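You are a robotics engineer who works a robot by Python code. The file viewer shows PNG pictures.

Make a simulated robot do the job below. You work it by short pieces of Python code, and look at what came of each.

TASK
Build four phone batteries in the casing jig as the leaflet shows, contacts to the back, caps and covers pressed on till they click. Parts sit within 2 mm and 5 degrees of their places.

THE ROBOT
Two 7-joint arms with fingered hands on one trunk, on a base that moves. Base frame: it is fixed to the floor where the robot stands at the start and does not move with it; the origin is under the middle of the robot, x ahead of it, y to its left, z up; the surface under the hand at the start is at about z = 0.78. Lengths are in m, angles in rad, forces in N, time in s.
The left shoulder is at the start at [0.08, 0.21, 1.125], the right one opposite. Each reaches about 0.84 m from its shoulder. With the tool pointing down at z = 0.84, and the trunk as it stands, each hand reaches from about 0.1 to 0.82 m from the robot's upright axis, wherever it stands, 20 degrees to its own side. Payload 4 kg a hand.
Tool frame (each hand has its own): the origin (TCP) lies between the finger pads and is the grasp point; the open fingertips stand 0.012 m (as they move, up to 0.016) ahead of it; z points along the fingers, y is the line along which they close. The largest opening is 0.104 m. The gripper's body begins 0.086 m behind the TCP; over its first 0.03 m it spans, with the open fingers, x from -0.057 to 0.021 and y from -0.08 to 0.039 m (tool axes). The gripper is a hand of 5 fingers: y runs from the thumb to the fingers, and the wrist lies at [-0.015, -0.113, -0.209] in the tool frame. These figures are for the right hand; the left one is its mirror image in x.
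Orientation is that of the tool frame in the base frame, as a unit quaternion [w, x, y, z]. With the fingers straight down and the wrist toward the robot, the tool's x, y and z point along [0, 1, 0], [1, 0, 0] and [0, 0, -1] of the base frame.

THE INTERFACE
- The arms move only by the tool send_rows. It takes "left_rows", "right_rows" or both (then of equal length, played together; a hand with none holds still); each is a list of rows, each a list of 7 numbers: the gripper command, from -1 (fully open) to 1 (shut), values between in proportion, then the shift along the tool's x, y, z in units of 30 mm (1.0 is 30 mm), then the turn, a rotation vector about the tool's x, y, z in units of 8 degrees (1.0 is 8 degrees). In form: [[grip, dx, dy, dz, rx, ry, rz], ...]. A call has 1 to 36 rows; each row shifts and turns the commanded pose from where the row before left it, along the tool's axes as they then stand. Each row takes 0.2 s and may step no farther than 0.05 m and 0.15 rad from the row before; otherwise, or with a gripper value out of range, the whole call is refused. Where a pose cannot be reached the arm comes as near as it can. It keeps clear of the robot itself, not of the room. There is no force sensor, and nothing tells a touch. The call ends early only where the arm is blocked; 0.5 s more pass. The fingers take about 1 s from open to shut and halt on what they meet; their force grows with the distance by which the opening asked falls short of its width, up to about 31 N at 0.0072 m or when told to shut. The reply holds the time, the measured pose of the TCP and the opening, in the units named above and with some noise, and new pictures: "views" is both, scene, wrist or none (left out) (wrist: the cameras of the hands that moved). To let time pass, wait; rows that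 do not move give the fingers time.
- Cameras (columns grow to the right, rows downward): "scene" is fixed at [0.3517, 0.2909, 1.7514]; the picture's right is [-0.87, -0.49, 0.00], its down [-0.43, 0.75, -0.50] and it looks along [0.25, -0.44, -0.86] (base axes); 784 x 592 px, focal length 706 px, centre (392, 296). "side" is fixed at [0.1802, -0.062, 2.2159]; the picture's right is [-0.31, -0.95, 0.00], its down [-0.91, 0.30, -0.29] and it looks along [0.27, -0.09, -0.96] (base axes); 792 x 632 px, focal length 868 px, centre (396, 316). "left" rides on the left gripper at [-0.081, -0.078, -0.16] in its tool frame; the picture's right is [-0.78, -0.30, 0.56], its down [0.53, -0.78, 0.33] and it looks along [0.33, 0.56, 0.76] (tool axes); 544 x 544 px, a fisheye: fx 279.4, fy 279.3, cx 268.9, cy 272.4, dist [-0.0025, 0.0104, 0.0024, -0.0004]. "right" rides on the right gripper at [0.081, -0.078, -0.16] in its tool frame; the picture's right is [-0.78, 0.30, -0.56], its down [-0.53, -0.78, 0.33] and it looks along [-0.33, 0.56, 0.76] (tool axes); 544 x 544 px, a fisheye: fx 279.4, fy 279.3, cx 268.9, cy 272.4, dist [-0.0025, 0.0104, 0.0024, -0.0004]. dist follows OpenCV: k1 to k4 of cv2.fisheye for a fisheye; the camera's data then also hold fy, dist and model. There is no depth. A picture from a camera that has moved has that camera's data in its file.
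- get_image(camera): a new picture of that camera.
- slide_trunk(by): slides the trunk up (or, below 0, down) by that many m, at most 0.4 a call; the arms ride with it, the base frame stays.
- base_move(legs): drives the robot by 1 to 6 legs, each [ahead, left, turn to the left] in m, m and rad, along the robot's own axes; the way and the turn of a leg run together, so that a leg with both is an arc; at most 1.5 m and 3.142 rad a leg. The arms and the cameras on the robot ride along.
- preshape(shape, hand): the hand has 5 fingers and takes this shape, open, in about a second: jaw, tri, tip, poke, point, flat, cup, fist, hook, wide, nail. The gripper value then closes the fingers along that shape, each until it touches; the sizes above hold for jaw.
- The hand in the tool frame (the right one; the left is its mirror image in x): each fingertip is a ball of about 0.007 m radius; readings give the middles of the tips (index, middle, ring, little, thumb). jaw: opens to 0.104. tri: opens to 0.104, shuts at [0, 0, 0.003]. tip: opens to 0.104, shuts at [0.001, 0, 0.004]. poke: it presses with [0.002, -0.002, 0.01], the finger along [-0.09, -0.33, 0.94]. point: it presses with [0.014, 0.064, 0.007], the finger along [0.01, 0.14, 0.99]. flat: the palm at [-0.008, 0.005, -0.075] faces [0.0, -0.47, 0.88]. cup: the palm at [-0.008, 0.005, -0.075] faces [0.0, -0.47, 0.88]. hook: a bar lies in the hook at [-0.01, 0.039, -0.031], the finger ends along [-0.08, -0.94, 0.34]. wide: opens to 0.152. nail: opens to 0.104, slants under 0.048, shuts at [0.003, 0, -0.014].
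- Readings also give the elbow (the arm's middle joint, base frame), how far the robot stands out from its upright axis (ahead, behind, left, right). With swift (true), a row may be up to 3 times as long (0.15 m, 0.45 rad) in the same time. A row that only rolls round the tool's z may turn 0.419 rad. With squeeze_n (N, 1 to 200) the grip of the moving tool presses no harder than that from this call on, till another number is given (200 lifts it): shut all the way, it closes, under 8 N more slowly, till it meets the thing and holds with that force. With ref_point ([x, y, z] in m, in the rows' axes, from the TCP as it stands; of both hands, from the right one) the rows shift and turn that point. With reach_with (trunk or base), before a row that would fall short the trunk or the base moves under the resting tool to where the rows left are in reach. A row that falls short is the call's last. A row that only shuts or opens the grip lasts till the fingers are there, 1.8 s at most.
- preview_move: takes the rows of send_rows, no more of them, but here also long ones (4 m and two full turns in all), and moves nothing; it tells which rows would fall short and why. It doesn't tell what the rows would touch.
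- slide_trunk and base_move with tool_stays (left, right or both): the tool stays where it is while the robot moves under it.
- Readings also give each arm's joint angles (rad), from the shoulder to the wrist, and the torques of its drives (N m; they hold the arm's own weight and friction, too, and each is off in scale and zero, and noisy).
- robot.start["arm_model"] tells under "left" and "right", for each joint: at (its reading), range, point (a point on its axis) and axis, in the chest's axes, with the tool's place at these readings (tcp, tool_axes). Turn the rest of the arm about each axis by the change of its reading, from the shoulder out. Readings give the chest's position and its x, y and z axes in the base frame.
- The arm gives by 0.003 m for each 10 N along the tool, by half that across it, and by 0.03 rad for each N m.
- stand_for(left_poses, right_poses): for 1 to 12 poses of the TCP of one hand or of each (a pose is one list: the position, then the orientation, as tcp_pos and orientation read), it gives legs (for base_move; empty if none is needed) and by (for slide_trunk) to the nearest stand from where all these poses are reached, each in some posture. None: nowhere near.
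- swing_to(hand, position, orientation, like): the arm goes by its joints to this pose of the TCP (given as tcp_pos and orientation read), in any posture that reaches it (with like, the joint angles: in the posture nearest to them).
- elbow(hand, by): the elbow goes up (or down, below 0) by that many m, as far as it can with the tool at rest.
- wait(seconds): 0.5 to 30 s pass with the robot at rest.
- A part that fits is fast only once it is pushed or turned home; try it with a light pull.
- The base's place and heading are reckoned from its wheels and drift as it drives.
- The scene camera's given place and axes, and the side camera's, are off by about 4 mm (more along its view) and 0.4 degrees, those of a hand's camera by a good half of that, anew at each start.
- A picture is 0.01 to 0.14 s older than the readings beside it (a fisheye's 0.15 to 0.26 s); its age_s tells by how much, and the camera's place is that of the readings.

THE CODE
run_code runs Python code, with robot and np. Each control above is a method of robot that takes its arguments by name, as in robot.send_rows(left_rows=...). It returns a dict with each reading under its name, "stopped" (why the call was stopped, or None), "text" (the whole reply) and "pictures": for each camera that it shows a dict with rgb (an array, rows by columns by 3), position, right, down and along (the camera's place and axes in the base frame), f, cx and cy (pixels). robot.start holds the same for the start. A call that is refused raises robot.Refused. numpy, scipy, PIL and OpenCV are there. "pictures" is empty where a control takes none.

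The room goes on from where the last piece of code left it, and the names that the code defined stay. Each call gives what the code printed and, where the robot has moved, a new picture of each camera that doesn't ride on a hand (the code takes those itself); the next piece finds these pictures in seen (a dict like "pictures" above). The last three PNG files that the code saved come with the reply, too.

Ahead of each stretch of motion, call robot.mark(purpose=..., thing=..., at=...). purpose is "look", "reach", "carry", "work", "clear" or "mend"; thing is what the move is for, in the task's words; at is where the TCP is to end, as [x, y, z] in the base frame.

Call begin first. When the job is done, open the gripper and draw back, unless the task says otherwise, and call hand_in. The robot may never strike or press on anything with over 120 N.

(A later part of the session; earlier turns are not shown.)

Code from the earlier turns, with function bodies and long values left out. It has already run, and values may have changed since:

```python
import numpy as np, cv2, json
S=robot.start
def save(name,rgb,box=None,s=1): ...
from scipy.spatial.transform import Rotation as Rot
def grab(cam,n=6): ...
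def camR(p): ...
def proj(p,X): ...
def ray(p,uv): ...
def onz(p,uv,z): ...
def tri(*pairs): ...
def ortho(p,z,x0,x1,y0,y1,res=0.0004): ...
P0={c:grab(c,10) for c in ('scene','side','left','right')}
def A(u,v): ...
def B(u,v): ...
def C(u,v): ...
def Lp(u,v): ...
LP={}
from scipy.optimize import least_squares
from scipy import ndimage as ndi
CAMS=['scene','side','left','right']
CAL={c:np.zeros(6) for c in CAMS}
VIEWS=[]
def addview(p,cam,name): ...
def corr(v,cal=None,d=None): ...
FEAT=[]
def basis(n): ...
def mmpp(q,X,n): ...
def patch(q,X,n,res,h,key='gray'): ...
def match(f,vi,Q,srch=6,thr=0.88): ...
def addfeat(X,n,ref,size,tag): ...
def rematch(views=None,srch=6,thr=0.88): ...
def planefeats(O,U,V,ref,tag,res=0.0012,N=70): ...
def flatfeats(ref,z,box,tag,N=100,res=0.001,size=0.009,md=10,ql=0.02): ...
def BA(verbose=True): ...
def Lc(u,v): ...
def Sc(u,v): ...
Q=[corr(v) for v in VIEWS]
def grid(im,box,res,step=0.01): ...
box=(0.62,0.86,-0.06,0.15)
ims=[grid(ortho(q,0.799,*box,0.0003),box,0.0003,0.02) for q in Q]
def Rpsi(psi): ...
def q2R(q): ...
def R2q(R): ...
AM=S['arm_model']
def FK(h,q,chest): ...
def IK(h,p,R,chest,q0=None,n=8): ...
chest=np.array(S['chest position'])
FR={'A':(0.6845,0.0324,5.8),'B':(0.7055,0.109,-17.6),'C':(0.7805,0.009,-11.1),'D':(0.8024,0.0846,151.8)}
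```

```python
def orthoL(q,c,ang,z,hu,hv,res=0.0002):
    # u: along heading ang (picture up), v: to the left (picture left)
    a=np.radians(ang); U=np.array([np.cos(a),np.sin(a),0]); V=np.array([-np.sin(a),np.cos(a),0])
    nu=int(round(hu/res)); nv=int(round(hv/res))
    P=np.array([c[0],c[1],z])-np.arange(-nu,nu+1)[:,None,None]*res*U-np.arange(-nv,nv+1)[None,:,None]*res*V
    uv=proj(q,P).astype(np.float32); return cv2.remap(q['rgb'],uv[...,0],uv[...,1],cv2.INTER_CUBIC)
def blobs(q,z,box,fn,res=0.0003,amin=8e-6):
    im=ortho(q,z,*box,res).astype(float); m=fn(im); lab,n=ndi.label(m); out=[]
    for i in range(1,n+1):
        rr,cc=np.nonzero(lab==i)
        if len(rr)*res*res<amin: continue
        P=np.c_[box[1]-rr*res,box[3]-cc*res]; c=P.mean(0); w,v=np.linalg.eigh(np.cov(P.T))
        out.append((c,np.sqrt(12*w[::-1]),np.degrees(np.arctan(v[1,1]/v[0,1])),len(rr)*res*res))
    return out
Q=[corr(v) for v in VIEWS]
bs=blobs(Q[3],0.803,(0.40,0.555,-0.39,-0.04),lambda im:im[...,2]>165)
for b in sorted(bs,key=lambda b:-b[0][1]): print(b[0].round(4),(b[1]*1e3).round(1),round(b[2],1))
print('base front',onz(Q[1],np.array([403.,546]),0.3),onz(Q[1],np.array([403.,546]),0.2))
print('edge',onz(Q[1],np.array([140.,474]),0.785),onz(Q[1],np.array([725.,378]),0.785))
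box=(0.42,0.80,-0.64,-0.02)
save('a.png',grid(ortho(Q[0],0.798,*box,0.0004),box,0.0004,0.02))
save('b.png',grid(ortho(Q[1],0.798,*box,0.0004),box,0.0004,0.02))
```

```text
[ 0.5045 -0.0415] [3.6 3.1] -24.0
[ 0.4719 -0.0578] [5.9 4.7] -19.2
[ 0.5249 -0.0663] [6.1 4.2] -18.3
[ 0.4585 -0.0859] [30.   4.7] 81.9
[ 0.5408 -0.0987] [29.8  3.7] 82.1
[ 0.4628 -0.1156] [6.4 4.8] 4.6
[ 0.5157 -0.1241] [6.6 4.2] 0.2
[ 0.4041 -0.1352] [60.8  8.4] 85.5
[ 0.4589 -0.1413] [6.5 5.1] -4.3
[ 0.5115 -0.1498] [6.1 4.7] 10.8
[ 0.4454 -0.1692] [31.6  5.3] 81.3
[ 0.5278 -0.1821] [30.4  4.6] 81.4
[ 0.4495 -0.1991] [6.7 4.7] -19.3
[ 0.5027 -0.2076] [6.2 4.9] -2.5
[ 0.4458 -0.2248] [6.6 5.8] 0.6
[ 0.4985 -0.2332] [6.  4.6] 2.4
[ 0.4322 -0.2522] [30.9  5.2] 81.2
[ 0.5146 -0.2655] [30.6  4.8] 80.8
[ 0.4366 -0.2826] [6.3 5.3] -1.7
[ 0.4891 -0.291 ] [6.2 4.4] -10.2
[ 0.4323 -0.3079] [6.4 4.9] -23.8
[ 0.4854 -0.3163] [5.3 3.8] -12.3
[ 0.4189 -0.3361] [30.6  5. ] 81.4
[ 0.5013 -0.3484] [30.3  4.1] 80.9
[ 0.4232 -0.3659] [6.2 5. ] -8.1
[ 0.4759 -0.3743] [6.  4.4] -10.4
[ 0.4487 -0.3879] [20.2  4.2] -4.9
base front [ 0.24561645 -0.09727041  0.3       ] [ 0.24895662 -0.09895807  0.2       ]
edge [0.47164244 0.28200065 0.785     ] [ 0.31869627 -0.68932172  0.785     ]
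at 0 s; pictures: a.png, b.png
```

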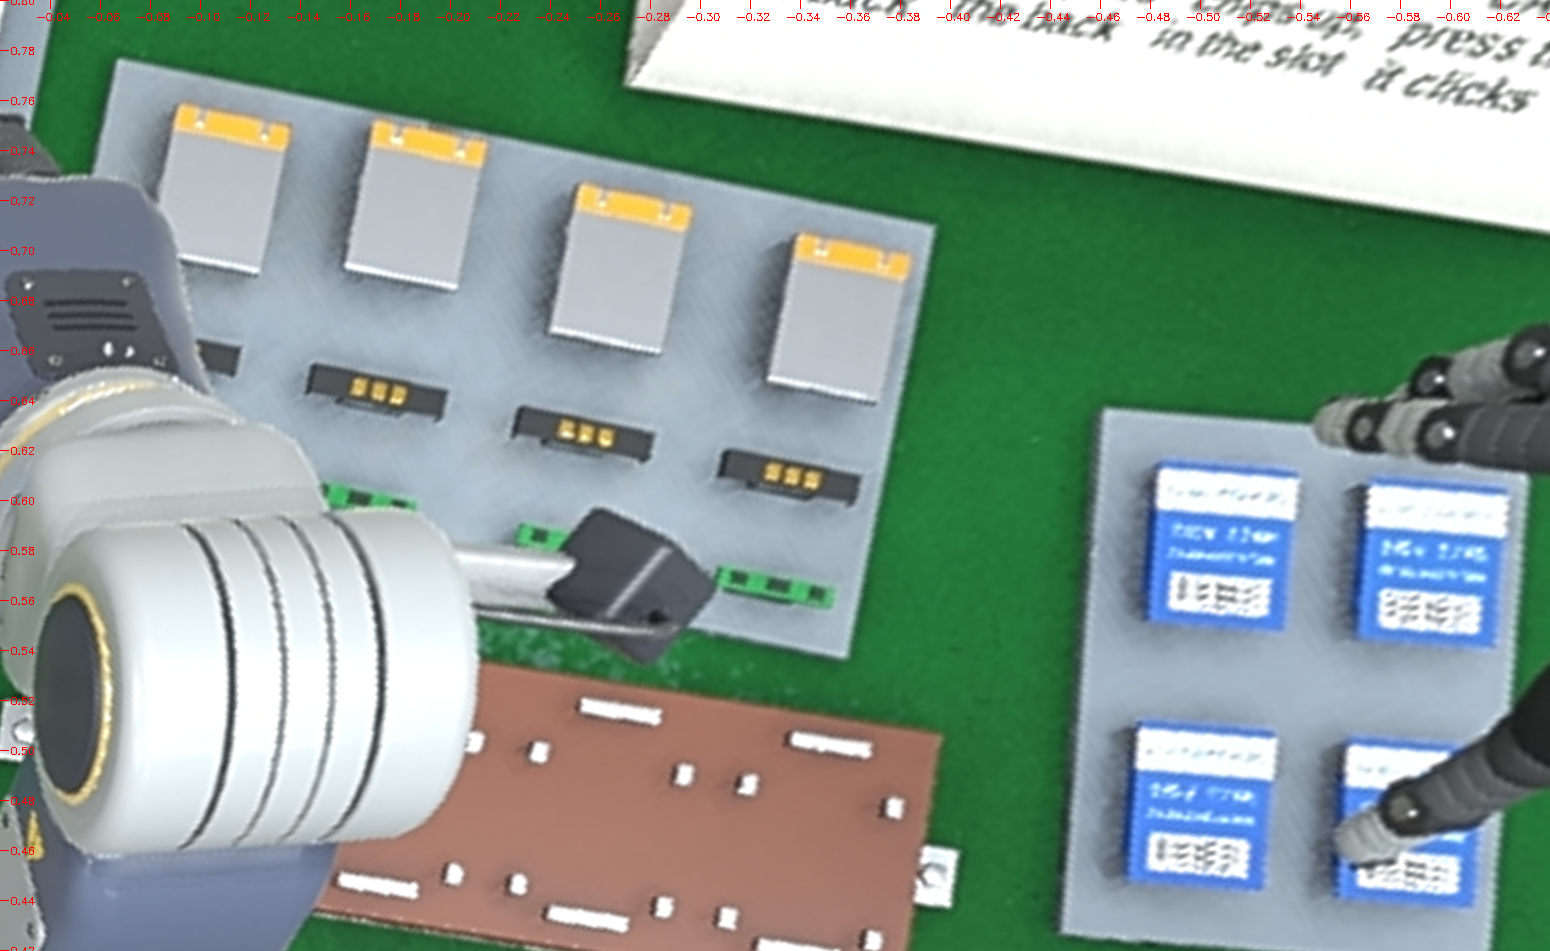

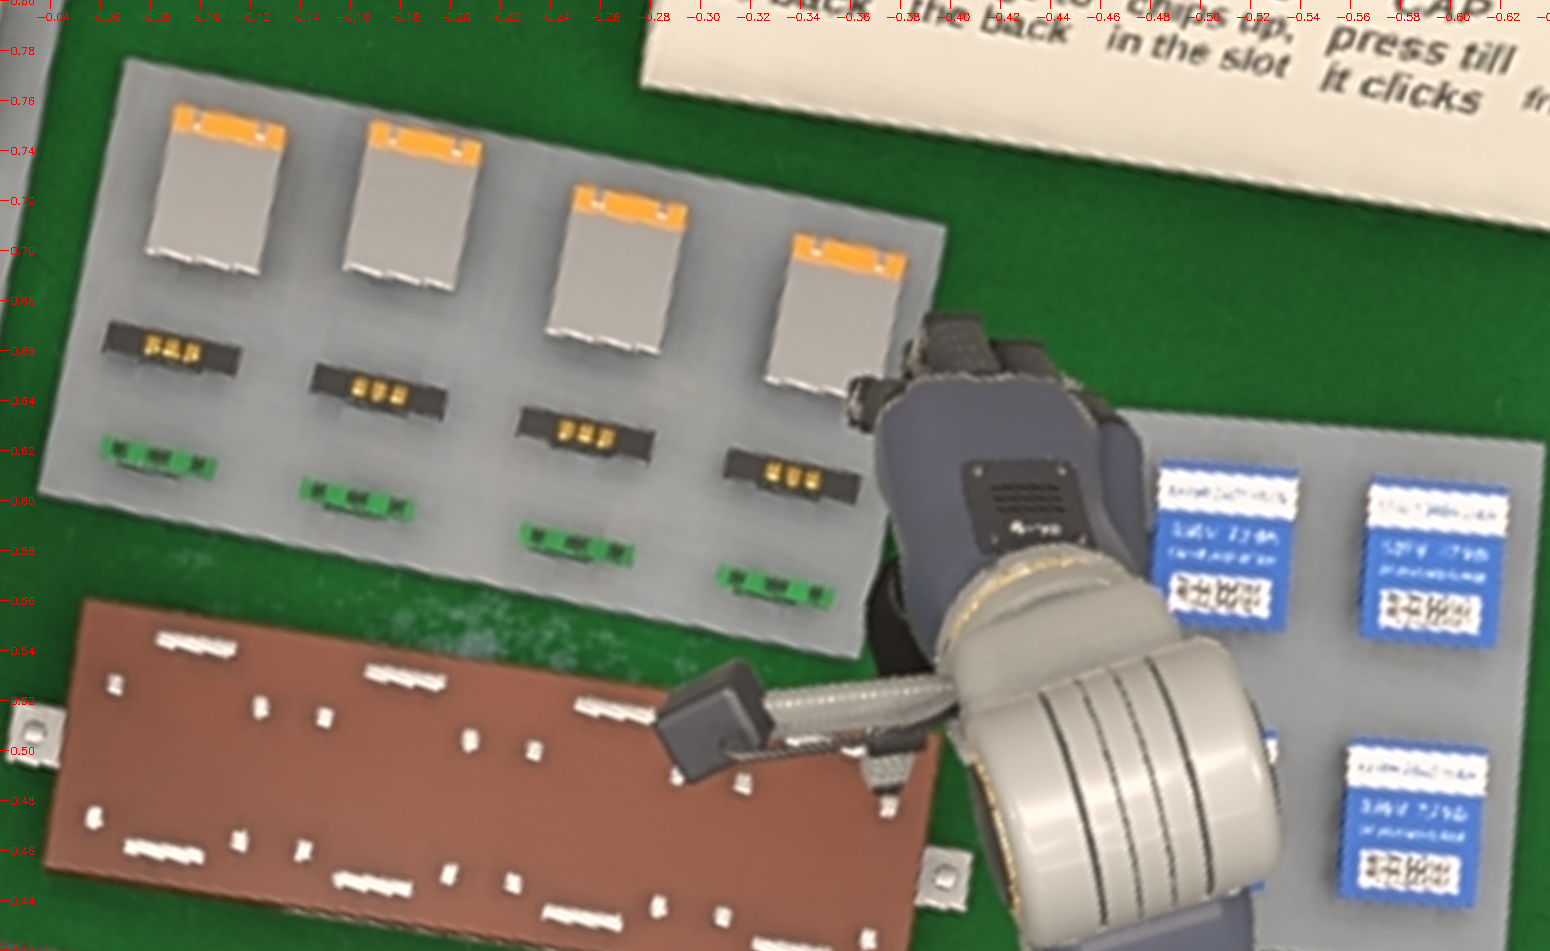

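```python
def rv2R(a,t):
    K=np.array([[0,-a[2],a[1]],[a[2],0,-a[0]],[-a[1],a[0],0]]); return np.eye(3)+np.sin(t)*K+(1-np.cos(t))*K@K
for h in AM:
    AM[h]['A']=np.array([np.array(a)/np.linalg.norm(a) for a in AM[h]['axis']]); AM[h]['P']=np.array(AM[h]['point'])
def FKJ(h,q):
    m=AM[h]; R=np.eye(3); t=np.zeros(3); ax=[];pt=[]
    for i in range(7):
        a=m['A'][i]; p=m['P'][i]; ax.append(R@a); pt.append(R@p+t)
        Ri=rv2R(a,q[i]-m['at'][i]); t=R@(p-Ri@p)+t; R=R@Ri
    x=R@np.array(m['tcp'])+t; ax=np.array(ax); pt=np.array(pt)
    return x,R@np.array(m['tool_axes']).T,np.r_[np.cross(ax,x-pt).T,ax.T],pt
def IK2(h,p,R,stand,q0):
    Rb=rv2R([0,0,1],stand[2]); p=Rb.T@(p-np.array([stand[0],stand[1],0]))-np.array([0.0037,-0.0017,stand[3]]); R=Rb.T@R
    rg=np.array(AM[h]['range']); mid=rg.mean(1); hw=(rg[:,1]-rg[:,0])/2; q=np.array(q0,float)
    for i in range(80):
        x,Rt,J,pt=FKJ(h,q); e=np.r_[p-x,0.2*Rot.from_matrix(R@Rt.T).as_rotvec()]; J[3:]*=.2
        Ji=J.T@np.linalg.inv(J@J.T+1e-4*np.eye(6)); dq=Ji@e+(i<65)*(np.eye(7)-Ji@J)@(-0.3*((q-mid)/hw)**3)
        q=np.clip(q+dq*min(1,.3/np.abs(dq).max()),rg[:,0],rg[:,1])
    el=Rb@(pt[3]+[0.0037,-0.0017,stand[3]])+[stand[0],stand[1],0]
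    return q,np.linalg.norm(e),np.min(np.minimum(q-rg[:,0],rg[:,1]-q)),el
N0=[(0.4997,-0.0923),(0.4866,-0.1757),(0.4734,-0.2589),(0.4601,-0.3422)]
ql=[0.03,1.,-0.96,1.03,1.31,-1.34,-1.]; qr=[0.7,1.04,-1.37,1.4,1.49,-1.21,-0.86]
T=[('left',FR[k][:2],FR[k][2]-90,k) for k in 'ABCD']+[('left',N0[i],-99,'N%d'%i) for i in (0,3)]+[('right',N0[i],81,'N%d'%i) for i in (0,3)]+[('right',(0.725,-0.107),79,'cell1'),('right',(0.674,-0.355),79,'cell4'),('right',(0.47,-0.585),86,'cov')]
for st in [(0.17,-0.08,-0.157,1.125),(0.18,-0.08,-0.157,1.16),(0.19,-0.08,-0.157,1.125),(0.18,-0.13,-0.157,1.125)]:
    print(st)
    for h,xy,psi,nm in T:
        o=[]
        for z in (0.80,0.87):
            q,e,m,el=IK2(h,np.array([*xy,z]),Rpsi(psi),st,(ql if h=='left' else qr) if nm!='D' else [-.3,1.2,.5,.8,-.8,-1.3,1.5]); o.append((round(e,3),round(m,2),el.round(2)))
        print('  ',h,nm,q.round(2),*o[0],'|',*o[1])
```

```text
(0.17, -0.08, -0.157, 1.125)
   left A [ 0.93  1.09 -1.19  1.51  1.54 -1.46 -0.86] 0.0 0.59 [0.43 0.29 0.94] | 0.0 0.55 [0.46 0.31 0.98]
   left B [ 0.88  1.21 -1.17  1.14  1.73 -1.73 -1.47] 0.0 0.34 [0.47 0.3  0.98] | 0.0 0.28 [0.48 0.31 1.01]
   left C [ 0.48  1.23 -0.93  0.8   1.52 -1.65 -1.38] 0.0 0.44 [0.53 0.2  0.98] | 0.0 0.36 [0.54 0.22 1.01]
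   left D [-0.62  1.12  1.03  1.2  -1.41 -1.42  0.84] 0.0 0.65 [ 0.45 -0.06  0.95] | 0.0 0.59 [ 0.46 -0.08  0.98]
   left N0 [ 0.84  1.1  -1.49  2.07  1.44 -1.27 -0.42] 0.0 0.57 [0.44 0.3  0.94] | 0.0 0.5 [0.48 0.3  0.99]
   left N3 [-0.18  1.07 -1.18  1.52  1.07 -1.24 -0.07] 0.0 0.82 [0.5  0.06 0.92] | 0.0 0.77 [0.53 0.05 0.98]
   right N0 [ 0.51  1.08 -1.43  1.97  1.29 -1.24 -0.21] 0.0 0.67 [ 0.37 -0.46  0.92] | 0.0 0.6 [ 0.41 -0.48  0.98]
   right N3 [ 1.44  1.15 -1.49  2.    1.77 -1.48 -1.02] 0.0 0.38 [ 0.18 -0.57  0.99] | 0.0 0.43 [ 0.19 -0.57  1.  ]
   right cell1 [ 0.07  1.15 -0.91  0.99  1.33 -1.38 -0.85] 0.0 0.71 [ 0.46 -0.36  0.96] | 0.0 0.63 [ 0.48 -0.38  0.99]
   right cell4 [ 0.7   1.17 -1.08  1.14  1.6  -1.58 -1.19] 0.0 0.49 [ 0.37 -0.5   0.96] | 0.0 0.43 [ 0.38 -0.52  1.  ]
   right cov [ 1.4   1.27 -1.28  1.17  1.81 -1.91 -1.8 ] 0.0 0.17 [ 0.21 -0.57  1.  ] | 0.0 0.1 [ 0.2  -0.59  1.03]
(0.18, -0.08, -0.157, 1.16)
   left A [ 0.97  1.   -1.24  1.53  1.47 -1.43 -0.9 ] 0.0 0.61 [0.43 0.28 0.95] | 0.0 0.58 [0.45 0.31 0.99]
   left B [ 0.92  1.14 -1.21  1.17  1.68 -1.69 -1.5 ] 0.0 0.38 [0.47 0.3  0.99] | 0.0 0.32 [0.48 0.31 1.03]
   left C [ 0.51  1.15 -0.96  0.84  1.5  -1.6  -1.4 ] 0.0 0.48 [0.53 0.2  1.  ] | 0.0 0.41 [0.54 0.22 1.03]
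   left D [-0.65  1.03  1.05  1.23 -1.36 -1.38  0.87] 0.0 0.68 [ 0.44 -0.05  0.96] | 0.0 0.62 [ 0.46 -0.08  1.  ]
   left N0 [ 0.9   1.01 -1.61  2.07  1.33 -1.22 -0.46] 0.0 0.6 [0.43 0.3  0.97] | 0.0 0.49 [0.47 0.3  1.  ]
   left N3 [-0.19  0.96 -1.18  1.51  0.97 -1.21 -0.1 ] 0.0 0.85 [0.48 0.06 0.93] | 0.0 0.79 [0.53 0.05 0.98]
   right N0 [ 0.56  0.97 -1.52  1.97  1.18 -1.21 -0.25] 0.0 0.69 [ 0.34 -0.45  0.93] | 0.0 0.59 [ 0.4  -0.48  0.99]
   right N3 [ 1.51  1.14 -1.64  2.    1.72 -1.38 -1.1 ] 0.0 0.34 [ 0.18 -0.57  1.03] | 0.0 0.36 [ 0.18 -0.57  1.04]
   right cell1 [ 0.09  1.07 -0.94  1.02  1.29 -1.34 -0.86] 0.0 0.75 [ 0.45 -0.36  0.98] | 0.0 0.67 [ 0.47 -0.38  1.01]
   right cell4 [ 0.73  1.09 -1.11  1.17  1.56 -1.54 -1.23] 0.0 0.53 [ 0.37 -0.49  0.98] | 0.0 0.47 [ 0.38 -0.52  1.01]
   right cov [ 1.43  1.21 -1.33  1.17  1.76 -1.87 -1.86] 0.0 0.21 [ 0.21 -0.56  1.01] | 0.0 0.14 [ 0.2  -0.58  1.05]
(0.19, -0.08, -0.157, 1.125)
   left A [ 0.99  1.08 -1.23  1.6   1.54 -1.45 -0.82] 0.0 0.6 [0.44 0.3  0.93] | 0.0 0.56 [0.46 0.32 0.98]
   left B [ 0.95  1.2  -1.21  1.24  1.75 -1.71 -1.43] 0.0 0.36 [0.47 0.31 0.97] | 0.0 0.29 [0.48 0.33 1.01]
   left C [ 0.56  1.21 -1.    0.94  1.57 -1.63 -1.31] 0.0 0.45 [0.54 0.22 0.97] | 0.0 0.38 [0.55 0.24 1.01]
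   left D [-0.69  1.1   1.08  1.3  -1.43 -1.41  0.8 ] 0.0 0.65 [ 0.45 -0.07  0.94] | 0.0 0.59 [ 0.46 -0.09  0.98]
   left N0 [ 0.86  1.11 -1.53  2.14  1.41 -1.24 -0.36] 0.0 0.51 [0.46 0.3  0.95] | 0.0 0.43 [0.49 0.3  0.99]
   left N3 [-0.19  1.07 -1.2   1.56  1.04 -1.24 -0.  ] 0.0 0.82 [0.51 0.05 0.92] | 0.0 0.77 [0.55 0.04 0.98]
   right N0 [ 0.53  1.09 -1.47  2.04  1.27 -1.22 -0.15] 0.0 0.6 [ 0.38 -0.47  0.92] | 0.0 0.53 [ 0.43 -0.48  0.99]
   right N3 [ 1.51  1.17 -1.53  2.06  1.79 -1.46 -1.04] 0.0 0.31 [ 0.18 -0.57  1.01] | 0.0 0.35 [ 0.19 -0.57  1.01]
   right cell1 [ 0.13  1.13 -0.98  1.1   1.35 -1.37 -0.78] 0.0 0.72 [ 0.47 -0.38  0.95] | 0.0 0.64 [ 0.49 -0.39  0.99]
   right cell4 [ 0.77  1.15 -1.13  1.24  1.62 -1.57 -1.16] 0.0 0.5 [ 0.37 -0.51  0.96] | 0.0 0.44 [ 0.38 -0.53  1.  ]
   right cov [ 1.46  1.27 -1.31  1.22  1.83 -1.91 -1.81] 0.0 0.18 [ 0.21 -0.57  1.  ] | 0.0 0.1 [ 0.2  -0.58  1.03]
(0.18, -0.13, -0.157, 1.125)
   left A [ 1.07  1.09 -1.21  1.52  1.59 -1.51 -0.96] 0.0 0.54 [0.42 0.26 0.94] | 0.0 0.5 [0.44 0.28 0.98]
   left B [ 0.99  1.23 -1.19  1.12  1.75 -1.78 -1.56] 0.0 0.29 [0.46 0.27 0.98] | 0.0 0.22 [0.47 0.28 1.02]
   left C [ 0.61  1.23 -0.99  0.86  1.57 -1.68 -1.43] 0.0 0.39 [0.53 0.19 0.98] | 0.0 0.32 [0.54 0.2  1.01]
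   left D [-0.57  1.1   1.07  1.31 -1.37 -1.37  0.7 ] 0.0 0.7 [ 0.46 -0.1   0.94] | 0.0 0.64 [ 0.48 -0.12  0.98]
   left N0 [ 1.08  1.12 -1.55  2.16  1.53 -1.28 -0.55] 0.0 0.49 [0.42 0.29 0.97] | 0.0 0.41 [0.44 0.29 0.99]
   left N3 [ 0.01  1.07 -1.29  1.72  1.1  -1.24 -0.  ] 0.0 0.79 [0.5  0.05 0.91] | 0.0 0.77 [0.55 0.04 0.98]
   right N0 [ 0.32  1.08 -1.41  1.93  1.19 -1.23 -0.06] 0.0 0.71 [ 0.4  -0.48  0.92] | 0.0 0.64 [ 0.45 -0.49  0.98]
   right N3 [ 1.37  1.15 -1.55  2.12  1.7  -1.38 -0.85] 0.0 0.45 [ 0.21 -0.62  1.  ] | 0.0 0.44 [ 0.22 -0.62  1.  ]
   right cell1 [-0.03  1.15 -0.9   0.98  1.27 -1.34 -0.76] 0.0 0.75 [ 0.47 -0.39  0.96] | 0.0 0.66 [ 0.49 -0.4   0.99]
   right cell4 [ 0.68  1.14 -1.12  1.27  1.58 -1.52 -1.05] 0.0 0.55 [ 0.38 -0.54  0.95] | 0.0 0.49 [ 0.39 -0.56  0.99]
   right cov [ 1.48  1.24 -1.34  1.41  1.86 -1.84 -1.66] 0.0 0.25 [ 0.19 -0.62  0.99] | 0.0 0.17 [ 0.19 -0.63  1.02]
at 0 s; pictures: none, as the robot has not moved
```

```python
robot.mark(purpose="reach",thing="frames and casing jig (step up to the bench)",at=[0.731,-0.131,1.065])
r=robot.base_move(legs=[[0.184,-0.106,-0.157]])
print(r['text'])
ST=r
```

```text
time: 2.3
left_tcp_pos: [0.7326, -0.1278, 1.065]
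left_orientation: [-0.001, 0.761, 0.649, 0.001]
left_gripper_width: 0.1036
left_shape: jaw
left_fingertips: [[-0.0056, 0.0582, 0.0032], [0.0108, 0.0591, 0.004], [0.0279, 0.0603, -0.0002], [0.0431, 0.0578, -0.0184], [-0.0001, -0.0591, 0.0014]]
left_joint angles: [-0.543, 1.216, 0.295, 1.541, -0.541, -2.018, -0.072]
left_joint torques: [-0.25, 14.61, -2.23, 0.66, 0.01, 0.75, 0.09]
left_elbow: [0.4977, -0.1039, 1.0045]
right_tcp_pos: [0.6114, -0.5032, 1.0818]
right_orientation: [-0.001, 0.761, 0.649, 0.001]
right_gripper_width: 0.1034
right_shape: jaw
right_fingertips: [[0.0053, 0.0578, 0.0029], [-0.0121, 0.0588, 0.0038], [-0.0271, 0.0589, -0.0008], [-0.0431, 0.0572, -0.0188], [-0.0003, -0.059, 0.0016]]
right_joint angles: [0.853, 1.321, -0.552, 1.738, 0.962, -2.016, 0.346]
right_joint torques: [-0.24, 12.42, 4.07, 1.39, -0.26, 0.8, 0.01]
right_elbow: [0.3676, -0.5864, 1.0331]
trunk travel left (down, up): [-0.5, 0.34]
robot x, y, heading: [0.1775, -0.1172, -0.157]
stands out: [0.626, 0.27, 0.297, 0.507]
chest position: [0.1795, -0.1195, 1.1246]
chest axes: [[0.9878, -0.1558, -0.0026], [0.1558, 0.9878, 0.0012], [0.0024, -0.0016, 1.0]]
at 2 s; pictures: scene, side
```

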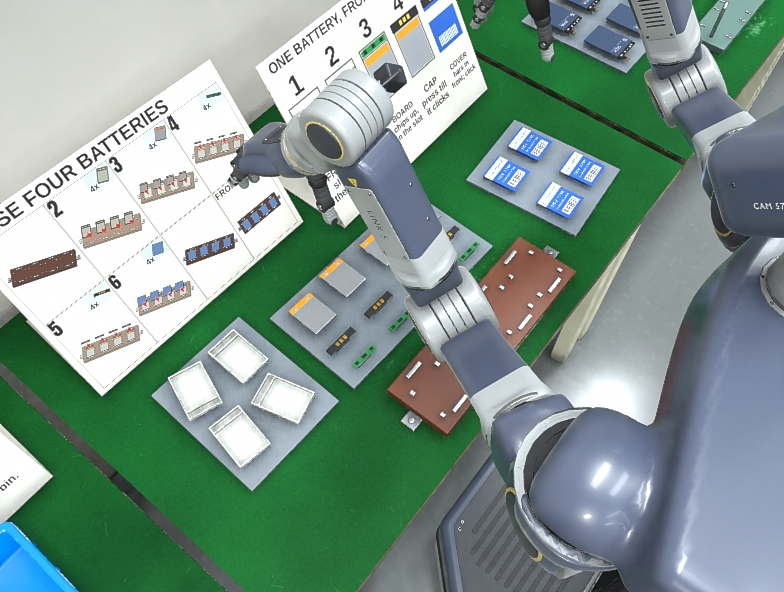

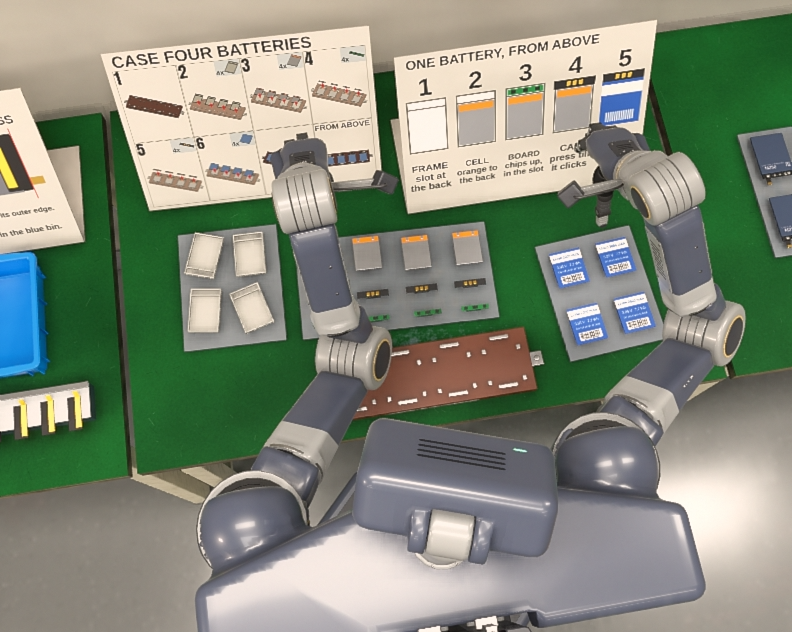

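```python
import inspect
VIEWS[2]['loose']=True; VIEWS[3]['loose']=True
def BA(verbose=True,its=6,nshow=4):
    F=[f for f in FEAT if len(f['obs'])>=2]; nv=len(VIEWS); nf=len(F)
    by=[[] for _ in range(nv)]
    for i,f in enumerate(F):
        for vi,u in f['obs'].items(): by[vi].append((i,u))
    idx=[np.array([i for i,_ in b],int) for b in by]; uvs=[np.array([u for _,u in b]).reshape(-1,2) for b in by]
    cal=np.array([CAL[c] for c in CAMS]); D=np.array([v['d'] for v in VIEWS]); X=np.array([f['X'] for f in F])
    sc_={'scene':[.007]*3+[.005,.005,.007],'side':[.007]*3+[.005,.005,.007],'left':[.003]*3+[.002]*3,'right':[.003]*3+[.002]*3}
    nc=24+6*nv
    for it in range(its):
        Hc=np.zeros((nc,nc)); gc=np.zeros(nc); Hp=np.tile(np.eye(3)*(1/0.05**2),(nf,1,1)); gp=np.zeros((nf,3)); W=np.zeros((nf,3,nc)); errs=[]
        for k,c in enumerate(CAMS):
            w=1/np.array(sc_[c])**2; s=slice(6*k,6*k+6); Hc[s,s]+=np.diag(w); gc[s]-=w*cal[k]
        for vi,v in enumerate(VIEWS):
            w=1/np.array([.0015]*3+[.0005]*3)**2 if v['cam'] in('left','right') else np.full(6,1e10)
            if v.get('loose'): w=1/np.array([.006]*6)**2
            s2=slice(24+6*vi,30+6*vi); Hc[s2,s2]+=np.diag(w); gc[s2]-=w*D[vi]
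            if len(idx[vi])==0: errs.append(np.zeros(0)); continue
            k=CAMS.index(v['cam']); s=slice(6*k,6*k+6); Xi=X[idx[vi]]
            q=corr(v,cal[k],D[vi]); u0=proj(q,Xi); r=uvs[vi]-u0
            Jc=np.stack([(proj(corr(v,cal[k]+1e-6*e,D[vi]),Xi)-u0)/1e-6 for e in np.eye(6)],-1)
            Jp=np.stack([(proj(q,Xi+1e-6*e)-u0)/1e-6 for e in np.eye(3)],-1)
            e=np.linalg.norm(r,axis=1); errs.append(e); sg=0.25; ww=1/sg**2/(1+(e/(1.5 if it<2 else 0.3))**2)
            h=np.einsum('n,nai,naj->ij',ww,Jc,Jc); g=np.einsum('n,nai,na->i',ww,Jc,r)
            for a in(s,s2):
                gc[a]+=g
                for b in(s,s2): Hc[a,b]+=h
            Hp[idx[vi]]+=np.einsum('n,nai,naj->nij',ww,Jp,Jp); gp[idx[vi]]+=np.einsum('n,nai,na->ni',ww,Jp,r)
            wv=np.einsum('n,nai,naj->nij',ww,Jp,Jc); W[idx[vi],:,s]+=wv; W[idx[vi],:,s2]+=wv
        Hi=np.linalg.inv(Hp); HW=Hi@W; Sx=Hc-W.reshape(-1,nc).T@HW.reshape(-1,nc)
        dc=np.linalg.solve(Sx,gc-np.einsum('nic,ni->c',HW,gp)); X=X+np.einsum('nij,nj->ni',Hi,gp)-HW@dc
        cal=cal+dc[:24].reshape(4,6); D=D+dc[24:].reshape(-1,6)
    for k,c in enumerate(CAMS): CAL[c]=cal[k]
    for v,d in zip(VIEWS,D): v['d']=d
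    for f,x in zip(F,X): f['X']=x
    if verbose:
        sdv=np.sqrt(np.diag(np.linalg.inv(Sx)))
        if verbose>1:
          for k,c in enumerate(CAMS): print(c,(cal[k]*1e3).round(1),'+-',(sdv[6*k:6*k+6]*1e3).round(1))
        for vi in range(max(0,nv-nshow),nv):
            e=errs[vi]; print(vi,VIEWS[vi]['name'],len(e),np.round(np.median(e),2) if len(e) else None,(VIEWS[vi]['d']*1e3).round(1))
new=[addview(grab(c,6),c,c+'1') for c in ('scene','side','left','right')]
print(rematch(new,srch=14,thr=0.85)); BA(2); print(rematch()); BA(2,nshow=8)
save('a.png',VIEWS[6]['rgb'],s=2);save('b.png',VIEWS[7]['rgb'],s=2)
```

```text
681
scene [ 7.9 -2.4  2.7 -2.   2.5  0.2] +- [1.9 1.8 2.  1.9 2.1 3.1]
side [ 6.5 -0.9  3.2  3.1 -0.8  1.9] +- [1.9 1.8 2.  2.3 2.4 4.2]
left [-1.4  0.8  1.2  0.6  1.8  1.5] +- [2.1 2.  2.1 1.3 1.3 1.3]
right [ 0.2 -1.2 -0.   2.3 -0.7 -1.2] +- [2.  2.  2.1 1.4 1.3 1.3]
4 scene1 189 0.04 [ 0. -0. -0. -0. -0.  0.]
5 side1 229 0.05 [-0.  0.  0.  0.  0.  0.]
6 left1 121 0.08 [-0.6  0.2  0.3  0.   0.1  0.1]
7 right1 142 0.06 [ 0.2 -0.4 -0.1  0.1 -0.  -0.1]
1233
scene [ 7.9 -2.4  2.7 -2.   2.4  0.2] +- [1.9 1.8 2.  1.9 2.1 3.1]
side [ 6.5 -0.9  3.2  3.2 -0.8  1.9] +- [1.9 1.8 2.  2.3 2.4 4.2]
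left [-1.3  0.9  1.2  0.6  1.8  1.5] +- [2.  2.  2.1 1.3 1.3 1.3]
right [ 0.2 -1.2 -0.   2.3 -0.7 -1.2] +- [2.  2.  2.1 1.4 1.3 1.3]
0 scene0 215 0.04 [-0.  0.  0.  0.  0. -0.]
1 side0 256 0.05 [ 0. -0. -0. -0. -0.  0.]
2 left0 140 0.08 [ 3.6  0.7 -0.4  1.  -1.9 -0. ]
3 right0 213 0.08 [-1.8  1.1  2.   1.9  0.6  1.9]
4 scene1 188 0.04 [ 0. -0. -0. -0. -0.  0.]
5 side1 225 0.05 [-0.  0.  0.  0.  0. -0.]
6 left1 120 0.08 [-0.6  0.2  0.3  0.   0.1  0.1]
7 right1 148 0.06 [ 0.2 -0.4 -0.1  0.1 -0.  -0.1]
at 2 s; pictures: a.png, b.png
```

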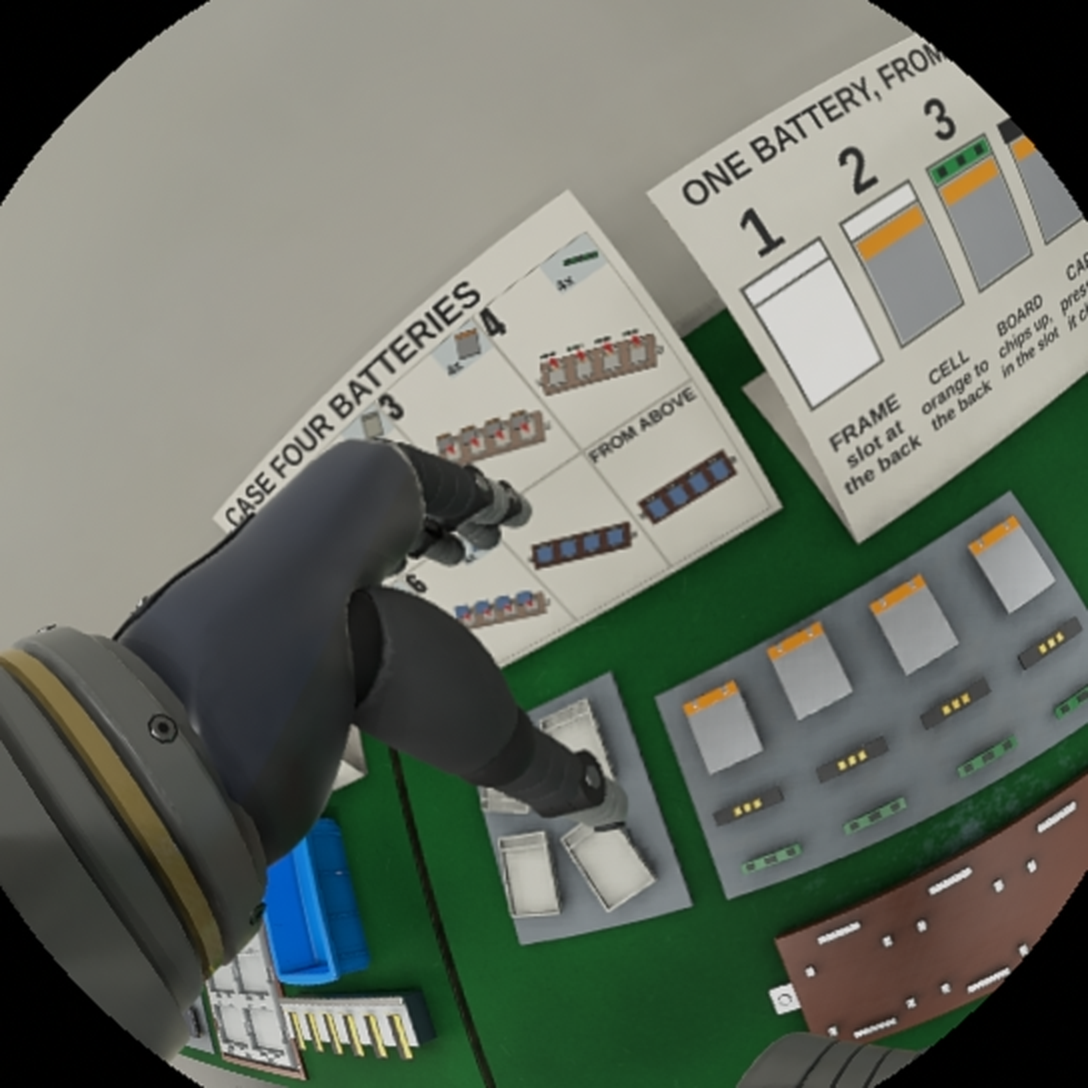

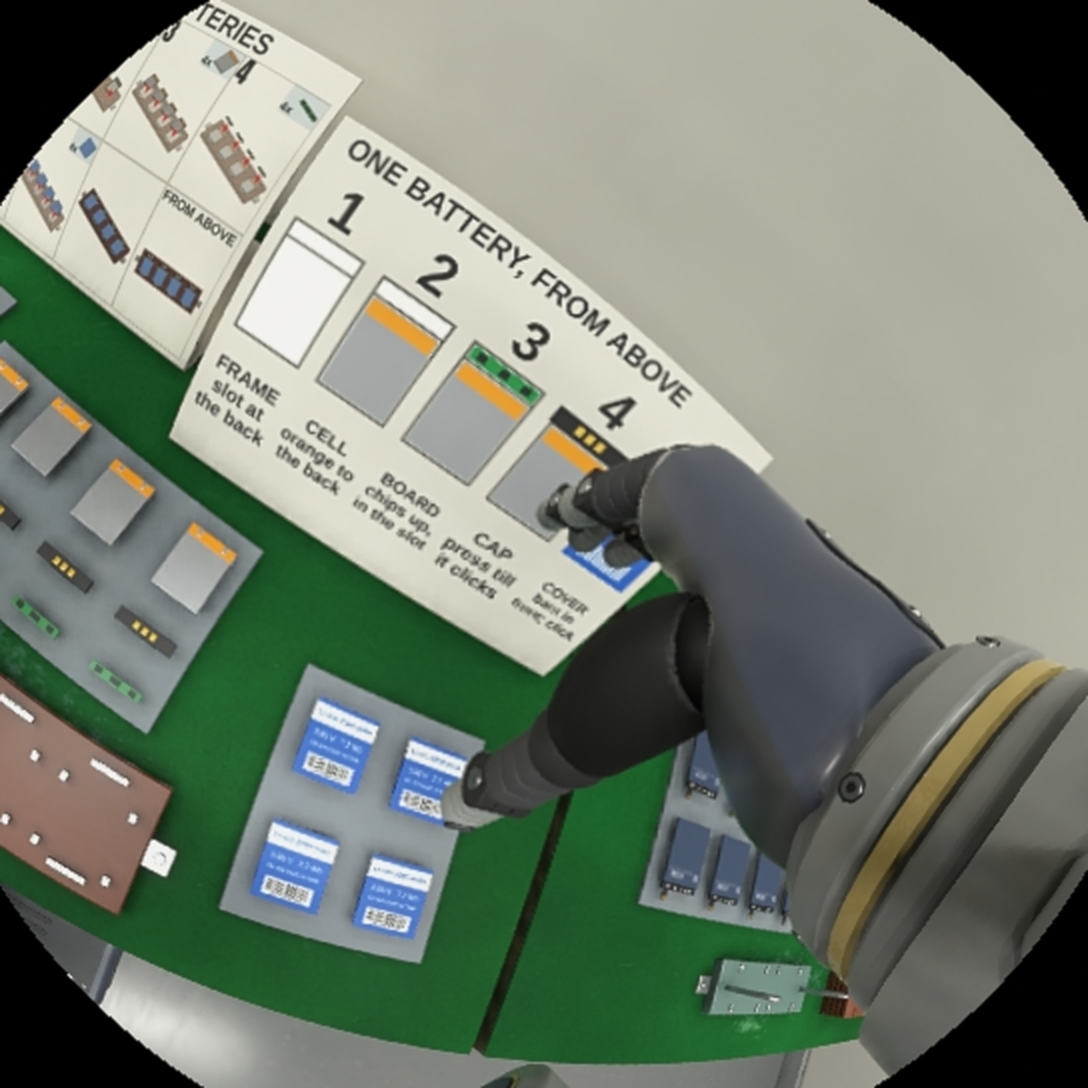

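```python
CMD={h:dict(p=np.array(ST[h+'_tcp_pos']),R=q2R(ST[h+'_orientation']),g=-1.0) for h in('left','right')}
def gw(w): return float(np.clip(1-2*w/0.104,-1,1))
def pose(h,r=None):
    r=r or ST; return np.array(r[h+'_tcp_pos']),q2R(r[h+'_orientation'])
def yaw(R): return np.degrees(np.arctan2(R[1,1],R[0,1]))
def path(h,pts,R1=None,g=None,vmax=0.04,wmax=0.135,blend=0.03,rot=(0,1),gspan=(0,1),rv=None,nmin=1,start=None):
    c=start or CMD[h]; P=[c['p']]+[np.array(p,float) for p in pts]; R0=c['R']; R1=R0 if R1 is None else R1
    D=[P[0]]
    for i in range(1,len(P)-1):
        a=P[i]-P[i-1]; b=P[i+1]-P[i]; la,lb=np.linalg.norm(a),np.linalg.norm(b); k=min(blend,la*.5,lb*.5)
        s,e=P[i]-a/la*k,P[i]+b/lb*k
        D+=[(1-t)**2*s+2*t*(1-t)*P[i]+t*t*e for t in np.linspace(0,1,12)]
    D.append(P[-1]); D=np.array(D); sl=np.r_[0,np.cumsum(np.linalg.norm(np.diff(D,axis=0),axis=1)+1e-9)]; Lt=sl[-1]
    w=Rot.from_matrix(R1@R0.T).as_rotvec() if rv is None else np.array(rv,float); g1=c['g'] if g is None else g
    for n in range(nmin,80):
        v=np.minimum(1,np.minimum(np.arange(n)+.8,n-np.arange(n)-.3)/2.5); s=np.cumsum(v)/v.sum()
        fr=np.clip((s-rot[0])/(rot[1]-rot[0]),0,1)
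        if Lt*np.diff(np.r_[0,s]).max()<=vmax and np.linalg.norm(w)*np.diff(np.r_[0,fr]).max()<=wmax: break
    fg=np.clip((s-gspan[0])/(gspan[1]-gspan[0]),0,1)
    return [(np.array([np.interp(si*Lt,sl,D[:,k]) for k in range(3)]),Rot.from_rotvec(w*f).as_matrix()@R0,c['g']+(g1-c['g'])*f2) for si,f,f2 in zip(s,fr,fg)]
def torows(h,seq):
    p,R=CMD[h]['p'],CMD[h]['R']; rows=[]
    for p1,R1,g in seq:
        rows.append([float(np.clip(g,-1,1))]+list(map(float,R.T@(p1-p)/0.03))+list(map(float,Rot.from_matrix(R.T@R1).as_rotvec()/np.radians(8)))); p,R=p1,R1
    return rows
def last(seq): return dict(p=seq[-1][0],R=seq[-1][1],g=seq[-1][2])
def show(h):
    p,R=pose(h); print(h,'t',ST['time'],'p',p.round(4),'yaw %.2f'%yaw(R),'err mm',((p-CMD[h]['p'])*1e3).round(1),'deg',np.degrees(Rot.from_matrix(R@CMD[h]['R'].T).as_rotvec()).round(2),'w',ST[h+'_gripper_width'],'stop',ST['stopped'])
def run(seqs,**kw):
    global ST
    n=max(len(s) for s in seqs.values()); seqs={h:s+[s[-1]]*(n-len(s)) for h,s in seqs.items()}
    for k in range(0,n,36):
        ST=robot.send_rows(**{h+'_rows':torows(h,s[k:k+36]) for h,s in seqs.items()},**kw)
        for h,s in seqs.items(): CMD[h]=last(s[k:k+36])
        if ST['stopped']: print('STOPPED',ST['text']); break
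    for h in seqs: show(h)
def go(h,pts,R1=None,g=None,sq=None,**kw):
    run({h:path(h,pts,R1,g,**kw)},**({'squeeze_n':sq} if sq else {}))
def prev(h,seq): print(robot.preview_move(**{h+'_rows':torows(h,seq)})['text'][:400])
def look(cam,name,n=5,ba=True,thr=0.88):
    vi=addview(grab(cam,n),cam,name)
    if cam in('left','right'):
        VIEWS[vi]['tcp']=pose(cam); VIEWS[vi]['tips']=np.array(ST[cam+'_fingertips'])
    if ba:
        rematch([vi],srch=9,thr=thr); BA(0,its=3); rematch([vi],srch=4,thr=thr); BA(1,its=4,nshow=1)
    return vi
seq=path('left',[(0.686,0.02,0.90),(0.686,0.0335,0.85)],Rpsi(-84.2),gw(0.068),rot=(0,.9))
prev('left',seq); print(len(seq))
robot.mark(purpose="reach",thing="first frame",at=[0.686,0.0335,0.85])
ST=robot.preshape(shape='tri',hand='left'); print(ST['left_fingertips'])
run({'left':seq}); print(ST['left_fingertips'],ST['left_joint angles'],ST['left_elbow'])
v=look('left','preA'); save('a.png',VIEWS[v]['rgb'],s=2); save('b.png',VIEWS[v]['rgb'],(200,220,420,440),6)
```

```text
every row is in reach
left fingertips at the last pose, as now bent (base frame): [[0.685, -0.024, 0.848], [0.702, -0.024, 0.847], [0.719, -0.023, 0.851], [0.733, -0.018, 0.87], [0.679, 0.093, 0.849]]
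13
[[-0.0074, 0.0573, 0.0034], [0.0083, 0.0588, 0.0042], [0.0248, -0.0073, -0.0501], [0.0361, -0.0083, -0.0545], [-0.0001, -0.0591, 0.0014]]
left t 7.0 p [0.6839 0.0343 0.85  ] yaw -84.04 err mm [-2.1  0.8  0. ] deg [ 0.01 -0.11  0.16] w 0.0665 stop None
[[-0.0087, 0.0408, 0.0036], [0.0091, 0.0408, 0.004], [0.0255, -0.0072, -0.0548], [0.0368, -0.0078, -0.0623], [-0.0001, -0.0426, 0.003]] [-0.422, 1.496, 1.719, 1.52, -1.065, -1.904, -2.379] [0.5288, -0.1016, 1.1019]
8 preA 163 0.09 [ 0.1 -0.7  0.2 -0.1 -0.  -0.3]
at 7 s; pictures: scene, side, a.png, b.png
```

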